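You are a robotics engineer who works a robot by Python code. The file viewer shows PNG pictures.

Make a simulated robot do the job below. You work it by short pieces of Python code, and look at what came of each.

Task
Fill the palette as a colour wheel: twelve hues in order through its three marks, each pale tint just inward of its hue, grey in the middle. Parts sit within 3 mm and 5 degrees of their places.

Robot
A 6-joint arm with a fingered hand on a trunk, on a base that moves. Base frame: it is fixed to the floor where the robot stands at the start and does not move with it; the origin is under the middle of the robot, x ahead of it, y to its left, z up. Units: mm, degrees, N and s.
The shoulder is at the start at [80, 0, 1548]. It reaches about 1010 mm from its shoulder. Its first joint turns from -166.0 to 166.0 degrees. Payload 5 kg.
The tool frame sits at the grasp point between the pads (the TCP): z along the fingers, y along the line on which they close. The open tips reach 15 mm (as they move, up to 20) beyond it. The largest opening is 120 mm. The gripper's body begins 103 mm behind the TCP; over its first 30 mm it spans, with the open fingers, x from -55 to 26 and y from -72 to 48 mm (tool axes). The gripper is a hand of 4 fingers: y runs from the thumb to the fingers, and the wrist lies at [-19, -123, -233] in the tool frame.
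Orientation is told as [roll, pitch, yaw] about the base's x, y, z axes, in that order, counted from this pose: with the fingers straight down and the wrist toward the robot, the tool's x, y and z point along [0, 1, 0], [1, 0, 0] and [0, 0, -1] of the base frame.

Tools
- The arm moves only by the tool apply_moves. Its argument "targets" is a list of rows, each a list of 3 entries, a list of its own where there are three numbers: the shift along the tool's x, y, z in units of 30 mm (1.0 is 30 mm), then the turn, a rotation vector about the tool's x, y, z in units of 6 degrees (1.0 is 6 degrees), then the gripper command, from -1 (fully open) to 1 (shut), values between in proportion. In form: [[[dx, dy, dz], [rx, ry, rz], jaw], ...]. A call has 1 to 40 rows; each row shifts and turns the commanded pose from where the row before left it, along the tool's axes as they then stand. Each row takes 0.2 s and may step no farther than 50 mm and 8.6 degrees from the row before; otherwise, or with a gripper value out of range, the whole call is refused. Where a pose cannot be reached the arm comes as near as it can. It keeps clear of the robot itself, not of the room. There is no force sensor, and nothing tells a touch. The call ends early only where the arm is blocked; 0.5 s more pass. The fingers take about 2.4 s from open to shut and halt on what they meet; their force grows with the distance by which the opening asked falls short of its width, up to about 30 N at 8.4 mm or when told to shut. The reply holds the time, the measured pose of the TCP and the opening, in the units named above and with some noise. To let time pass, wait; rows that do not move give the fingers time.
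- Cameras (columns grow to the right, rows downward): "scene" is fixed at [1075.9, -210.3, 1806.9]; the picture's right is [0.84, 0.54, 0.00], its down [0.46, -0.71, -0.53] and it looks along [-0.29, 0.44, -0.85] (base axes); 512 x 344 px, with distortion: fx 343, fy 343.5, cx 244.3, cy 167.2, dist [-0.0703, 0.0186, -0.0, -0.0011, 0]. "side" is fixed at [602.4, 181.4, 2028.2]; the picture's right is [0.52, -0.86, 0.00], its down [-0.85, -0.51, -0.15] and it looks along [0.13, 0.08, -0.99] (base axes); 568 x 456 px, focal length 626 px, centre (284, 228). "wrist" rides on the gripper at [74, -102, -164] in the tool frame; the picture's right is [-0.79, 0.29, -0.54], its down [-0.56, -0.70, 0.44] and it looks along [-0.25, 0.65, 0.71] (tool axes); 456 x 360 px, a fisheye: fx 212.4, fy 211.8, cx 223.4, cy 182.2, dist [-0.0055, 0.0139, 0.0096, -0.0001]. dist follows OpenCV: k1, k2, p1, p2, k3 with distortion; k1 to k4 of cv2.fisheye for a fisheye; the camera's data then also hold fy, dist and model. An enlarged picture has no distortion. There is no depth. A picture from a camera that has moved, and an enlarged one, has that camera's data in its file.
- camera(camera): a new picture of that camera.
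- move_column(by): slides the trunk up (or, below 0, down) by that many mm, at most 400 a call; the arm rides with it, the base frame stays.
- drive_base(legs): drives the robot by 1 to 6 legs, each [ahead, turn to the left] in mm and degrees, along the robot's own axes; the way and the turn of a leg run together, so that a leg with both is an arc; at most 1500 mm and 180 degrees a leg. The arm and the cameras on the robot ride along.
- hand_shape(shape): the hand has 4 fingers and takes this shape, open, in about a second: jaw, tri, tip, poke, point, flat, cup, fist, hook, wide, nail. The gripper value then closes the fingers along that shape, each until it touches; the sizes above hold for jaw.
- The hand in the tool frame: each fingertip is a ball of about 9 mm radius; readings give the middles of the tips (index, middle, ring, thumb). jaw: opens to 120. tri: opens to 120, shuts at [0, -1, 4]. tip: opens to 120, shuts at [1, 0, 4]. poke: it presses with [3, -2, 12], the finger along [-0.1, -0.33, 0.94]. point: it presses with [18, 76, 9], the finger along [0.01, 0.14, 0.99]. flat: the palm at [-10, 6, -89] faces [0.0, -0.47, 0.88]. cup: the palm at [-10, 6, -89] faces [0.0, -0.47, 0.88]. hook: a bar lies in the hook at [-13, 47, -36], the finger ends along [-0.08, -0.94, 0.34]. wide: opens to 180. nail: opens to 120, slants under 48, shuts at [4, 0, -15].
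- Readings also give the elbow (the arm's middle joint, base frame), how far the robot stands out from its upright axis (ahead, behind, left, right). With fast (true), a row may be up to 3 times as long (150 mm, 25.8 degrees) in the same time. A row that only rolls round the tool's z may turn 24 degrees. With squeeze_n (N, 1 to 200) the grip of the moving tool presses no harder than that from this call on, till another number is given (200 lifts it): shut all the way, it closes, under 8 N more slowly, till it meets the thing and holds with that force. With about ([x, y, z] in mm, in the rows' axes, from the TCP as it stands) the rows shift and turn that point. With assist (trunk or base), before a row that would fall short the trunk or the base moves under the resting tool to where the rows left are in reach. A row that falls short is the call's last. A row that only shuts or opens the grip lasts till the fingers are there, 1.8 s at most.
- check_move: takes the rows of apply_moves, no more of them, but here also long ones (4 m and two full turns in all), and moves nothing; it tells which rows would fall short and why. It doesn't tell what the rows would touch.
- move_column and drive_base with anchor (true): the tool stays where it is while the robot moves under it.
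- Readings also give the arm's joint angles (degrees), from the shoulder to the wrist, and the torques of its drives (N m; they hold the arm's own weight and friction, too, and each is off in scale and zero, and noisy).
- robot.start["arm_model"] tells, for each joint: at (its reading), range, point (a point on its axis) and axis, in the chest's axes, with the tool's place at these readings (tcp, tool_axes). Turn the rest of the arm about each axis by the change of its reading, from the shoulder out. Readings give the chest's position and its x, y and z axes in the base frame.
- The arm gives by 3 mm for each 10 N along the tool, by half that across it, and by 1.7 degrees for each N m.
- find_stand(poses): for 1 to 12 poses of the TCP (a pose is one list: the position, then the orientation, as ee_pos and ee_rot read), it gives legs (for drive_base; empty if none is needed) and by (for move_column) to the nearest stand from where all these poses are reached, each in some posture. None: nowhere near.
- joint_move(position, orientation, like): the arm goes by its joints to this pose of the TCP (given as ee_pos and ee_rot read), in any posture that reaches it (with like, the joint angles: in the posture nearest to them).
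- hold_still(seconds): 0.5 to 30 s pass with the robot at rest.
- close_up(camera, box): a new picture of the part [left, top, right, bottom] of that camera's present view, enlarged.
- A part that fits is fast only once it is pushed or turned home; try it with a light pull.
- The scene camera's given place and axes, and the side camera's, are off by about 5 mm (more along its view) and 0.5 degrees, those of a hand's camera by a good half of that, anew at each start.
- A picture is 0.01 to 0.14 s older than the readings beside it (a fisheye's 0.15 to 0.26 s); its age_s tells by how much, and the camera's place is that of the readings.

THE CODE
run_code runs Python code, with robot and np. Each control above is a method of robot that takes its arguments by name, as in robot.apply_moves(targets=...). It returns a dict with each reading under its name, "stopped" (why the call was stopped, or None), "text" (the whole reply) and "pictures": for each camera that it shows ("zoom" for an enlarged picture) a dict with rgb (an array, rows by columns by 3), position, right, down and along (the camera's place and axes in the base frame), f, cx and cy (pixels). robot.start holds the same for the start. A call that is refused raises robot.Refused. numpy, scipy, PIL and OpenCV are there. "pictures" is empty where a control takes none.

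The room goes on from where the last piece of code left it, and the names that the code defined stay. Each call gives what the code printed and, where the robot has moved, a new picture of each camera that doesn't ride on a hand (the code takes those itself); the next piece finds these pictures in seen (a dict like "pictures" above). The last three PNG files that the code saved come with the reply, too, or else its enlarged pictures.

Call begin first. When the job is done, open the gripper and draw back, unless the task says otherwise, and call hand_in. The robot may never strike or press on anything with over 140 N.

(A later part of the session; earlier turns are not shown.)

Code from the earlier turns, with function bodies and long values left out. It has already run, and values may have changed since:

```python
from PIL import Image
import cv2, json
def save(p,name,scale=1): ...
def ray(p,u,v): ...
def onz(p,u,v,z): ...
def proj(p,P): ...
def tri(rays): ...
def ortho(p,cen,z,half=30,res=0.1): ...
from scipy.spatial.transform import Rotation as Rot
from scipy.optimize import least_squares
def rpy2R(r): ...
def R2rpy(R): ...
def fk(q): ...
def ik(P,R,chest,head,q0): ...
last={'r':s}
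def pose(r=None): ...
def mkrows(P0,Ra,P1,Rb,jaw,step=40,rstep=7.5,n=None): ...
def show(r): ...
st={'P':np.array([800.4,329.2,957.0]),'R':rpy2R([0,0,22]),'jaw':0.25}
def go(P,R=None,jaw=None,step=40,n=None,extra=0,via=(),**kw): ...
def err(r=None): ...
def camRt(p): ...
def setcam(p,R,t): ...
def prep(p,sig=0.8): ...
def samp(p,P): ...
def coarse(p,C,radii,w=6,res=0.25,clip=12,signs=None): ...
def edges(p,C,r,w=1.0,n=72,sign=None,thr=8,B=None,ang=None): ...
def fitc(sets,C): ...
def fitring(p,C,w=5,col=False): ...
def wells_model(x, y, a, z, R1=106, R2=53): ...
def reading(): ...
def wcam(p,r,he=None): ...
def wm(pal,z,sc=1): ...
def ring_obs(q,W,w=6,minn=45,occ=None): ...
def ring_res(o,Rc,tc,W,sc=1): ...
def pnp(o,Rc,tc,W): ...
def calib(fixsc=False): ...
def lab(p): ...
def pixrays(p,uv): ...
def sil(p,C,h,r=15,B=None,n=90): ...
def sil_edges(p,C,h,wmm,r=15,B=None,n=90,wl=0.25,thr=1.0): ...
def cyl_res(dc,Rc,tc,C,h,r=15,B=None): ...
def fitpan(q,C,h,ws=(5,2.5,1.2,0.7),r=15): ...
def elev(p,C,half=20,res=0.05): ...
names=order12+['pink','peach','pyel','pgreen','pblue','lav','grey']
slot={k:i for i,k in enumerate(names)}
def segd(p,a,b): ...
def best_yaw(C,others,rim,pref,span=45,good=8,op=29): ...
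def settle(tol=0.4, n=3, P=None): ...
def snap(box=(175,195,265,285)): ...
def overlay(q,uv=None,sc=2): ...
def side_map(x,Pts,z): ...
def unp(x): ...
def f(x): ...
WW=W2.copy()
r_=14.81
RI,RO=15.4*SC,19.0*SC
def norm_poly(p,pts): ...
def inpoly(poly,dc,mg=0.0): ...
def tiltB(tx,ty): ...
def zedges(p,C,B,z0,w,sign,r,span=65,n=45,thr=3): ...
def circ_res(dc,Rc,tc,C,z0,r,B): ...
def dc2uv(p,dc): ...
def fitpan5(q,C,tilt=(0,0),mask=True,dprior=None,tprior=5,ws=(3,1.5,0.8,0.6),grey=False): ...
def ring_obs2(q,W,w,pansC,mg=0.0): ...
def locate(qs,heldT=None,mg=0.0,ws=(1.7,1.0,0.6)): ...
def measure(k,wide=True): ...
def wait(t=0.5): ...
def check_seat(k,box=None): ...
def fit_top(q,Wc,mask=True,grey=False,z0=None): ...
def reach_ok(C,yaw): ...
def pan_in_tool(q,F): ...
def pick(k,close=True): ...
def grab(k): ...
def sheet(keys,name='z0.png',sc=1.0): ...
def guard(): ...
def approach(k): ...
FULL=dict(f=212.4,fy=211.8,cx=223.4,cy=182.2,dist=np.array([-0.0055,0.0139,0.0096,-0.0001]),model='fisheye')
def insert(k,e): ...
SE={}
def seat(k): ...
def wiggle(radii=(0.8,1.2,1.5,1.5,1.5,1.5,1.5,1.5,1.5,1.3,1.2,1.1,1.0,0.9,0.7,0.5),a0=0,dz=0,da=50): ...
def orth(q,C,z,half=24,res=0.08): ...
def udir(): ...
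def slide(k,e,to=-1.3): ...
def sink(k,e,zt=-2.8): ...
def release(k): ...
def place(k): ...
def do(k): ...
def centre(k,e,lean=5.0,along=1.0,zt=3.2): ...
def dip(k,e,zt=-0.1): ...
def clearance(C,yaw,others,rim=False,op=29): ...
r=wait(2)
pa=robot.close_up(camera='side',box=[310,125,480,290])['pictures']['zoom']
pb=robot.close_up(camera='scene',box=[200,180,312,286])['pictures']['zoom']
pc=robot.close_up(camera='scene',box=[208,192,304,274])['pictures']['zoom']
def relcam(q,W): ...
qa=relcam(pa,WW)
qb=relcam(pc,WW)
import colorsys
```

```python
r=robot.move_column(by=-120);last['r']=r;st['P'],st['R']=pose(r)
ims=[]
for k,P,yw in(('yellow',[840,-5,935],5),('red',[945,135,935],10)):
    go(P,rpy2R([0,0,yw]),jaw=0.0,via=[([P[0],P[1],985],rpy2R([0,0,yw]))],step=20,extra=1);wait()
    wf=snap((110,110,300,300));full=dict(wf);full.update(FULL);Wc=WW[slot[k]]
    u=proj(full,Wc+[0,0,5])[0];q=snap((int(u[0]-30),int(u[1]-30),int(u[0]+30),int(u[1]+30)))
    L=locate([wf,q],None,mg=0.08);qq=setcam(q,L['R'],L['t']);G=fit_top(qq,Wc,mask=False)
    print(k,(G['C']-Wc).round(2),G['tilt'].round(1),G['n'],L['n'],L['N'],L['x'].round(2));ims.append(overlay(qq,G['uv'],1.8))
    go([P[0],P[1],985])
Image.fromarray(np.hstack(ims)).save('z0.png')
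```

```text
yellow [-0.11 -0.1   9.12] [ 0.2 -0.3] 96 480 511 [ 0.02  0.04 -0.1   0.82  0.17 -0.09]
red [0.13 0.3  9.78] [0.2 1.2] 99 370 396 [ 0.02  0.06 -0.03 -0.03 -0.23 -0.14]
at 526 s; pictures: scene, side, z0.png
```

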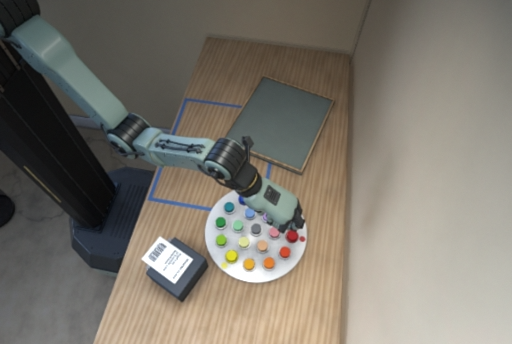

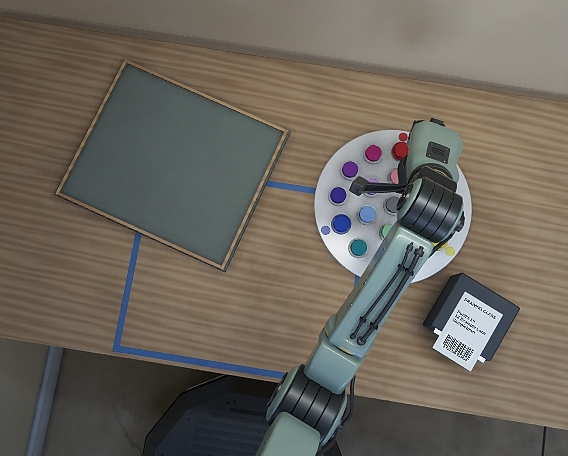

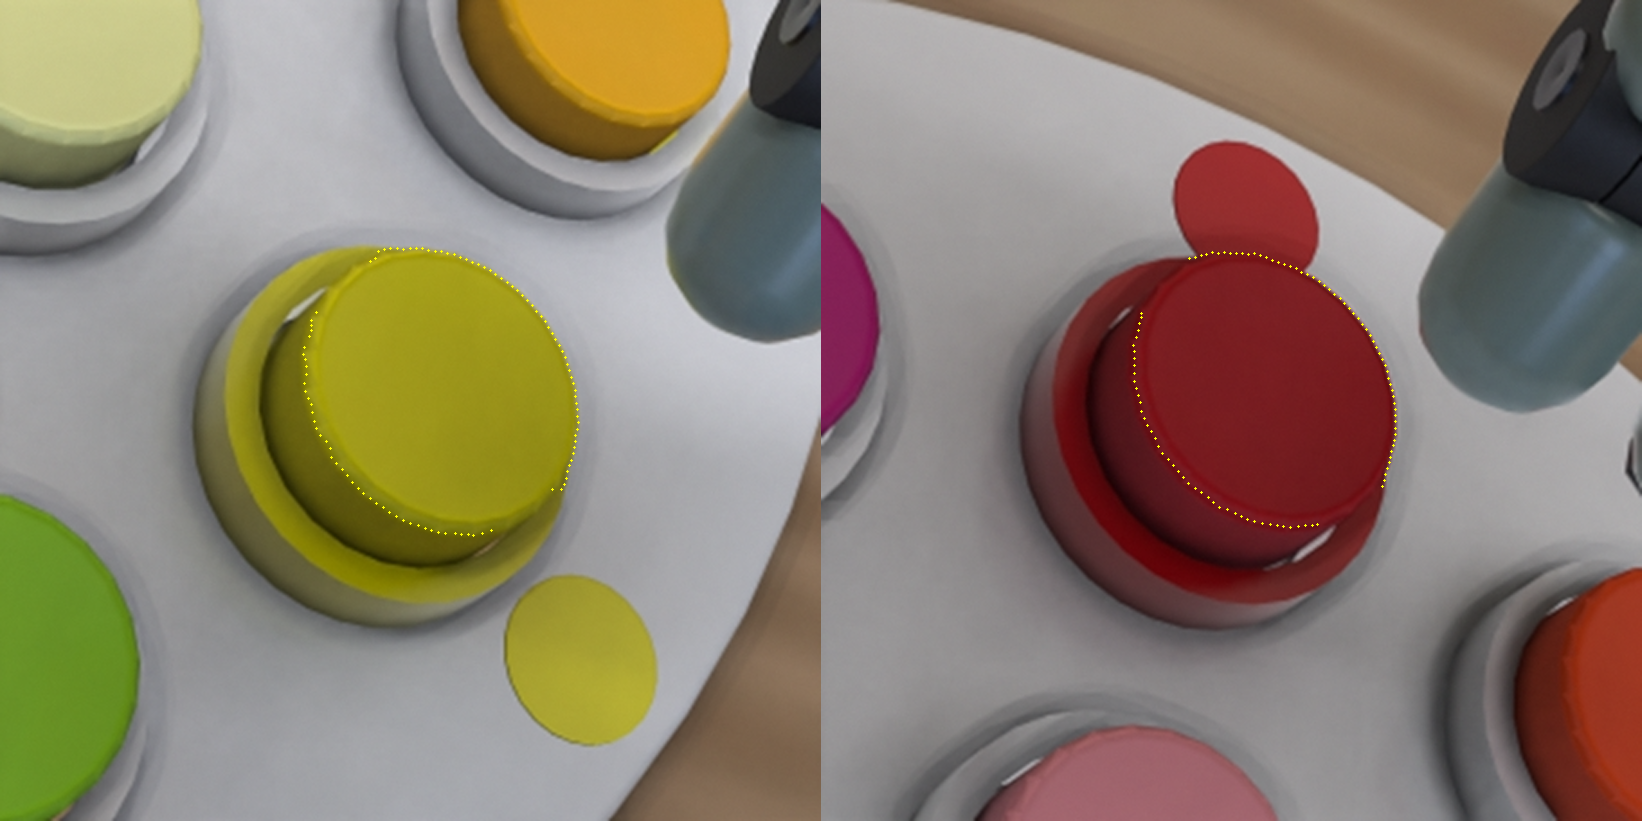

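```python
r=robot.move_column(by=120);last['r']=r;st['P'],st['R']=pose(r)
r=go([660,380,1130],rpy2R([0,0,30]),jaw=-1,extra=4);r=wait(2);show(r)
pe=robot.close_up(camera='side',box=[310,125,480,290])['pictures']['zoom'];save(pe,'z0.png',1.5)
print('change since last check',np.abs(cv2.GaussianBlur(pe['rgb'].astype(np.float32),(0,0),1.5)-cv2.GaussianBlur(pa['rgb'].astype(np.float32),(0,0),1.5)).max())
```

```text
{'stopped': None, 'time': 532.5, 'ee_pos': [660.9, 380.0, 1131.3], 'ee_rot': [0.1, -0.2, 30.2], 'opening': 112.7, 'joint angles': [-10.9, 16.0, 0.0, 126.8, -1.8, -105.6, 2.0], 'elbow': [365.0, 169.7, 1116.6]}
change since last check 1.7438126
at 533 s; pictures: scene, side, z0.png
```

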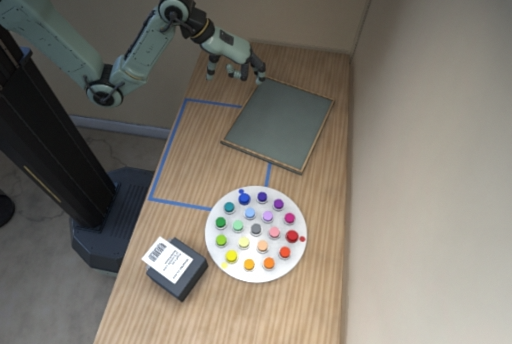

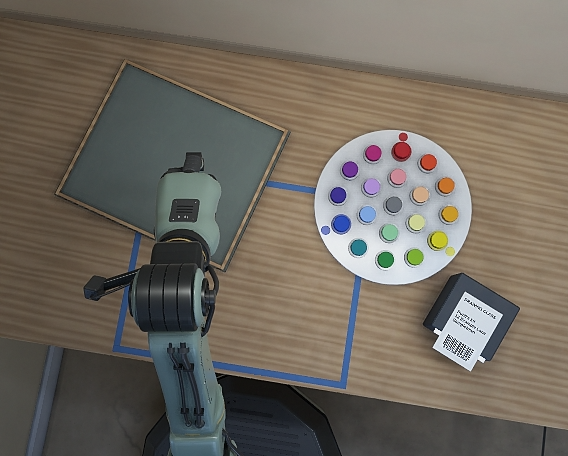

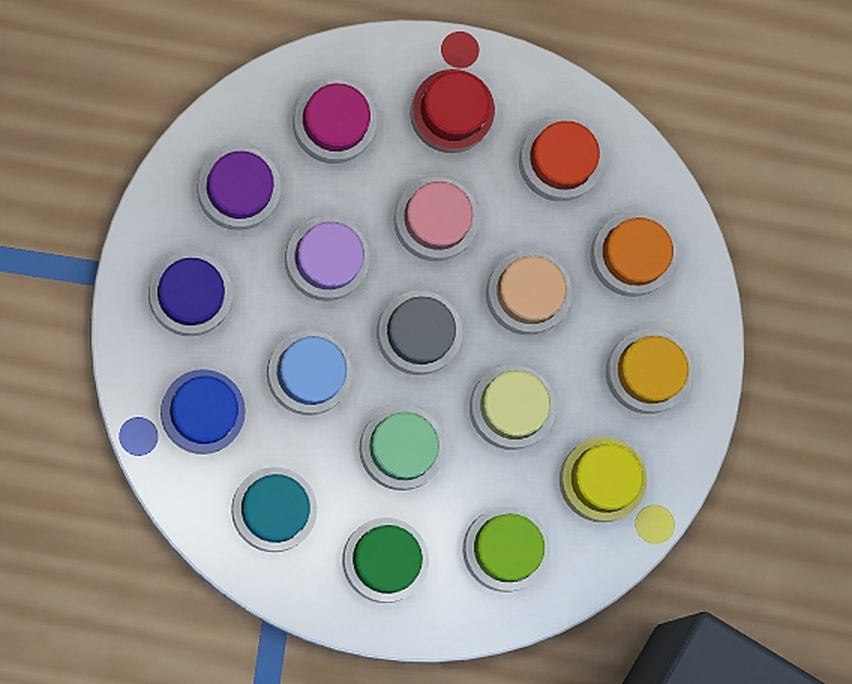

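Request:
hand_in()

```text
Handed in.
```

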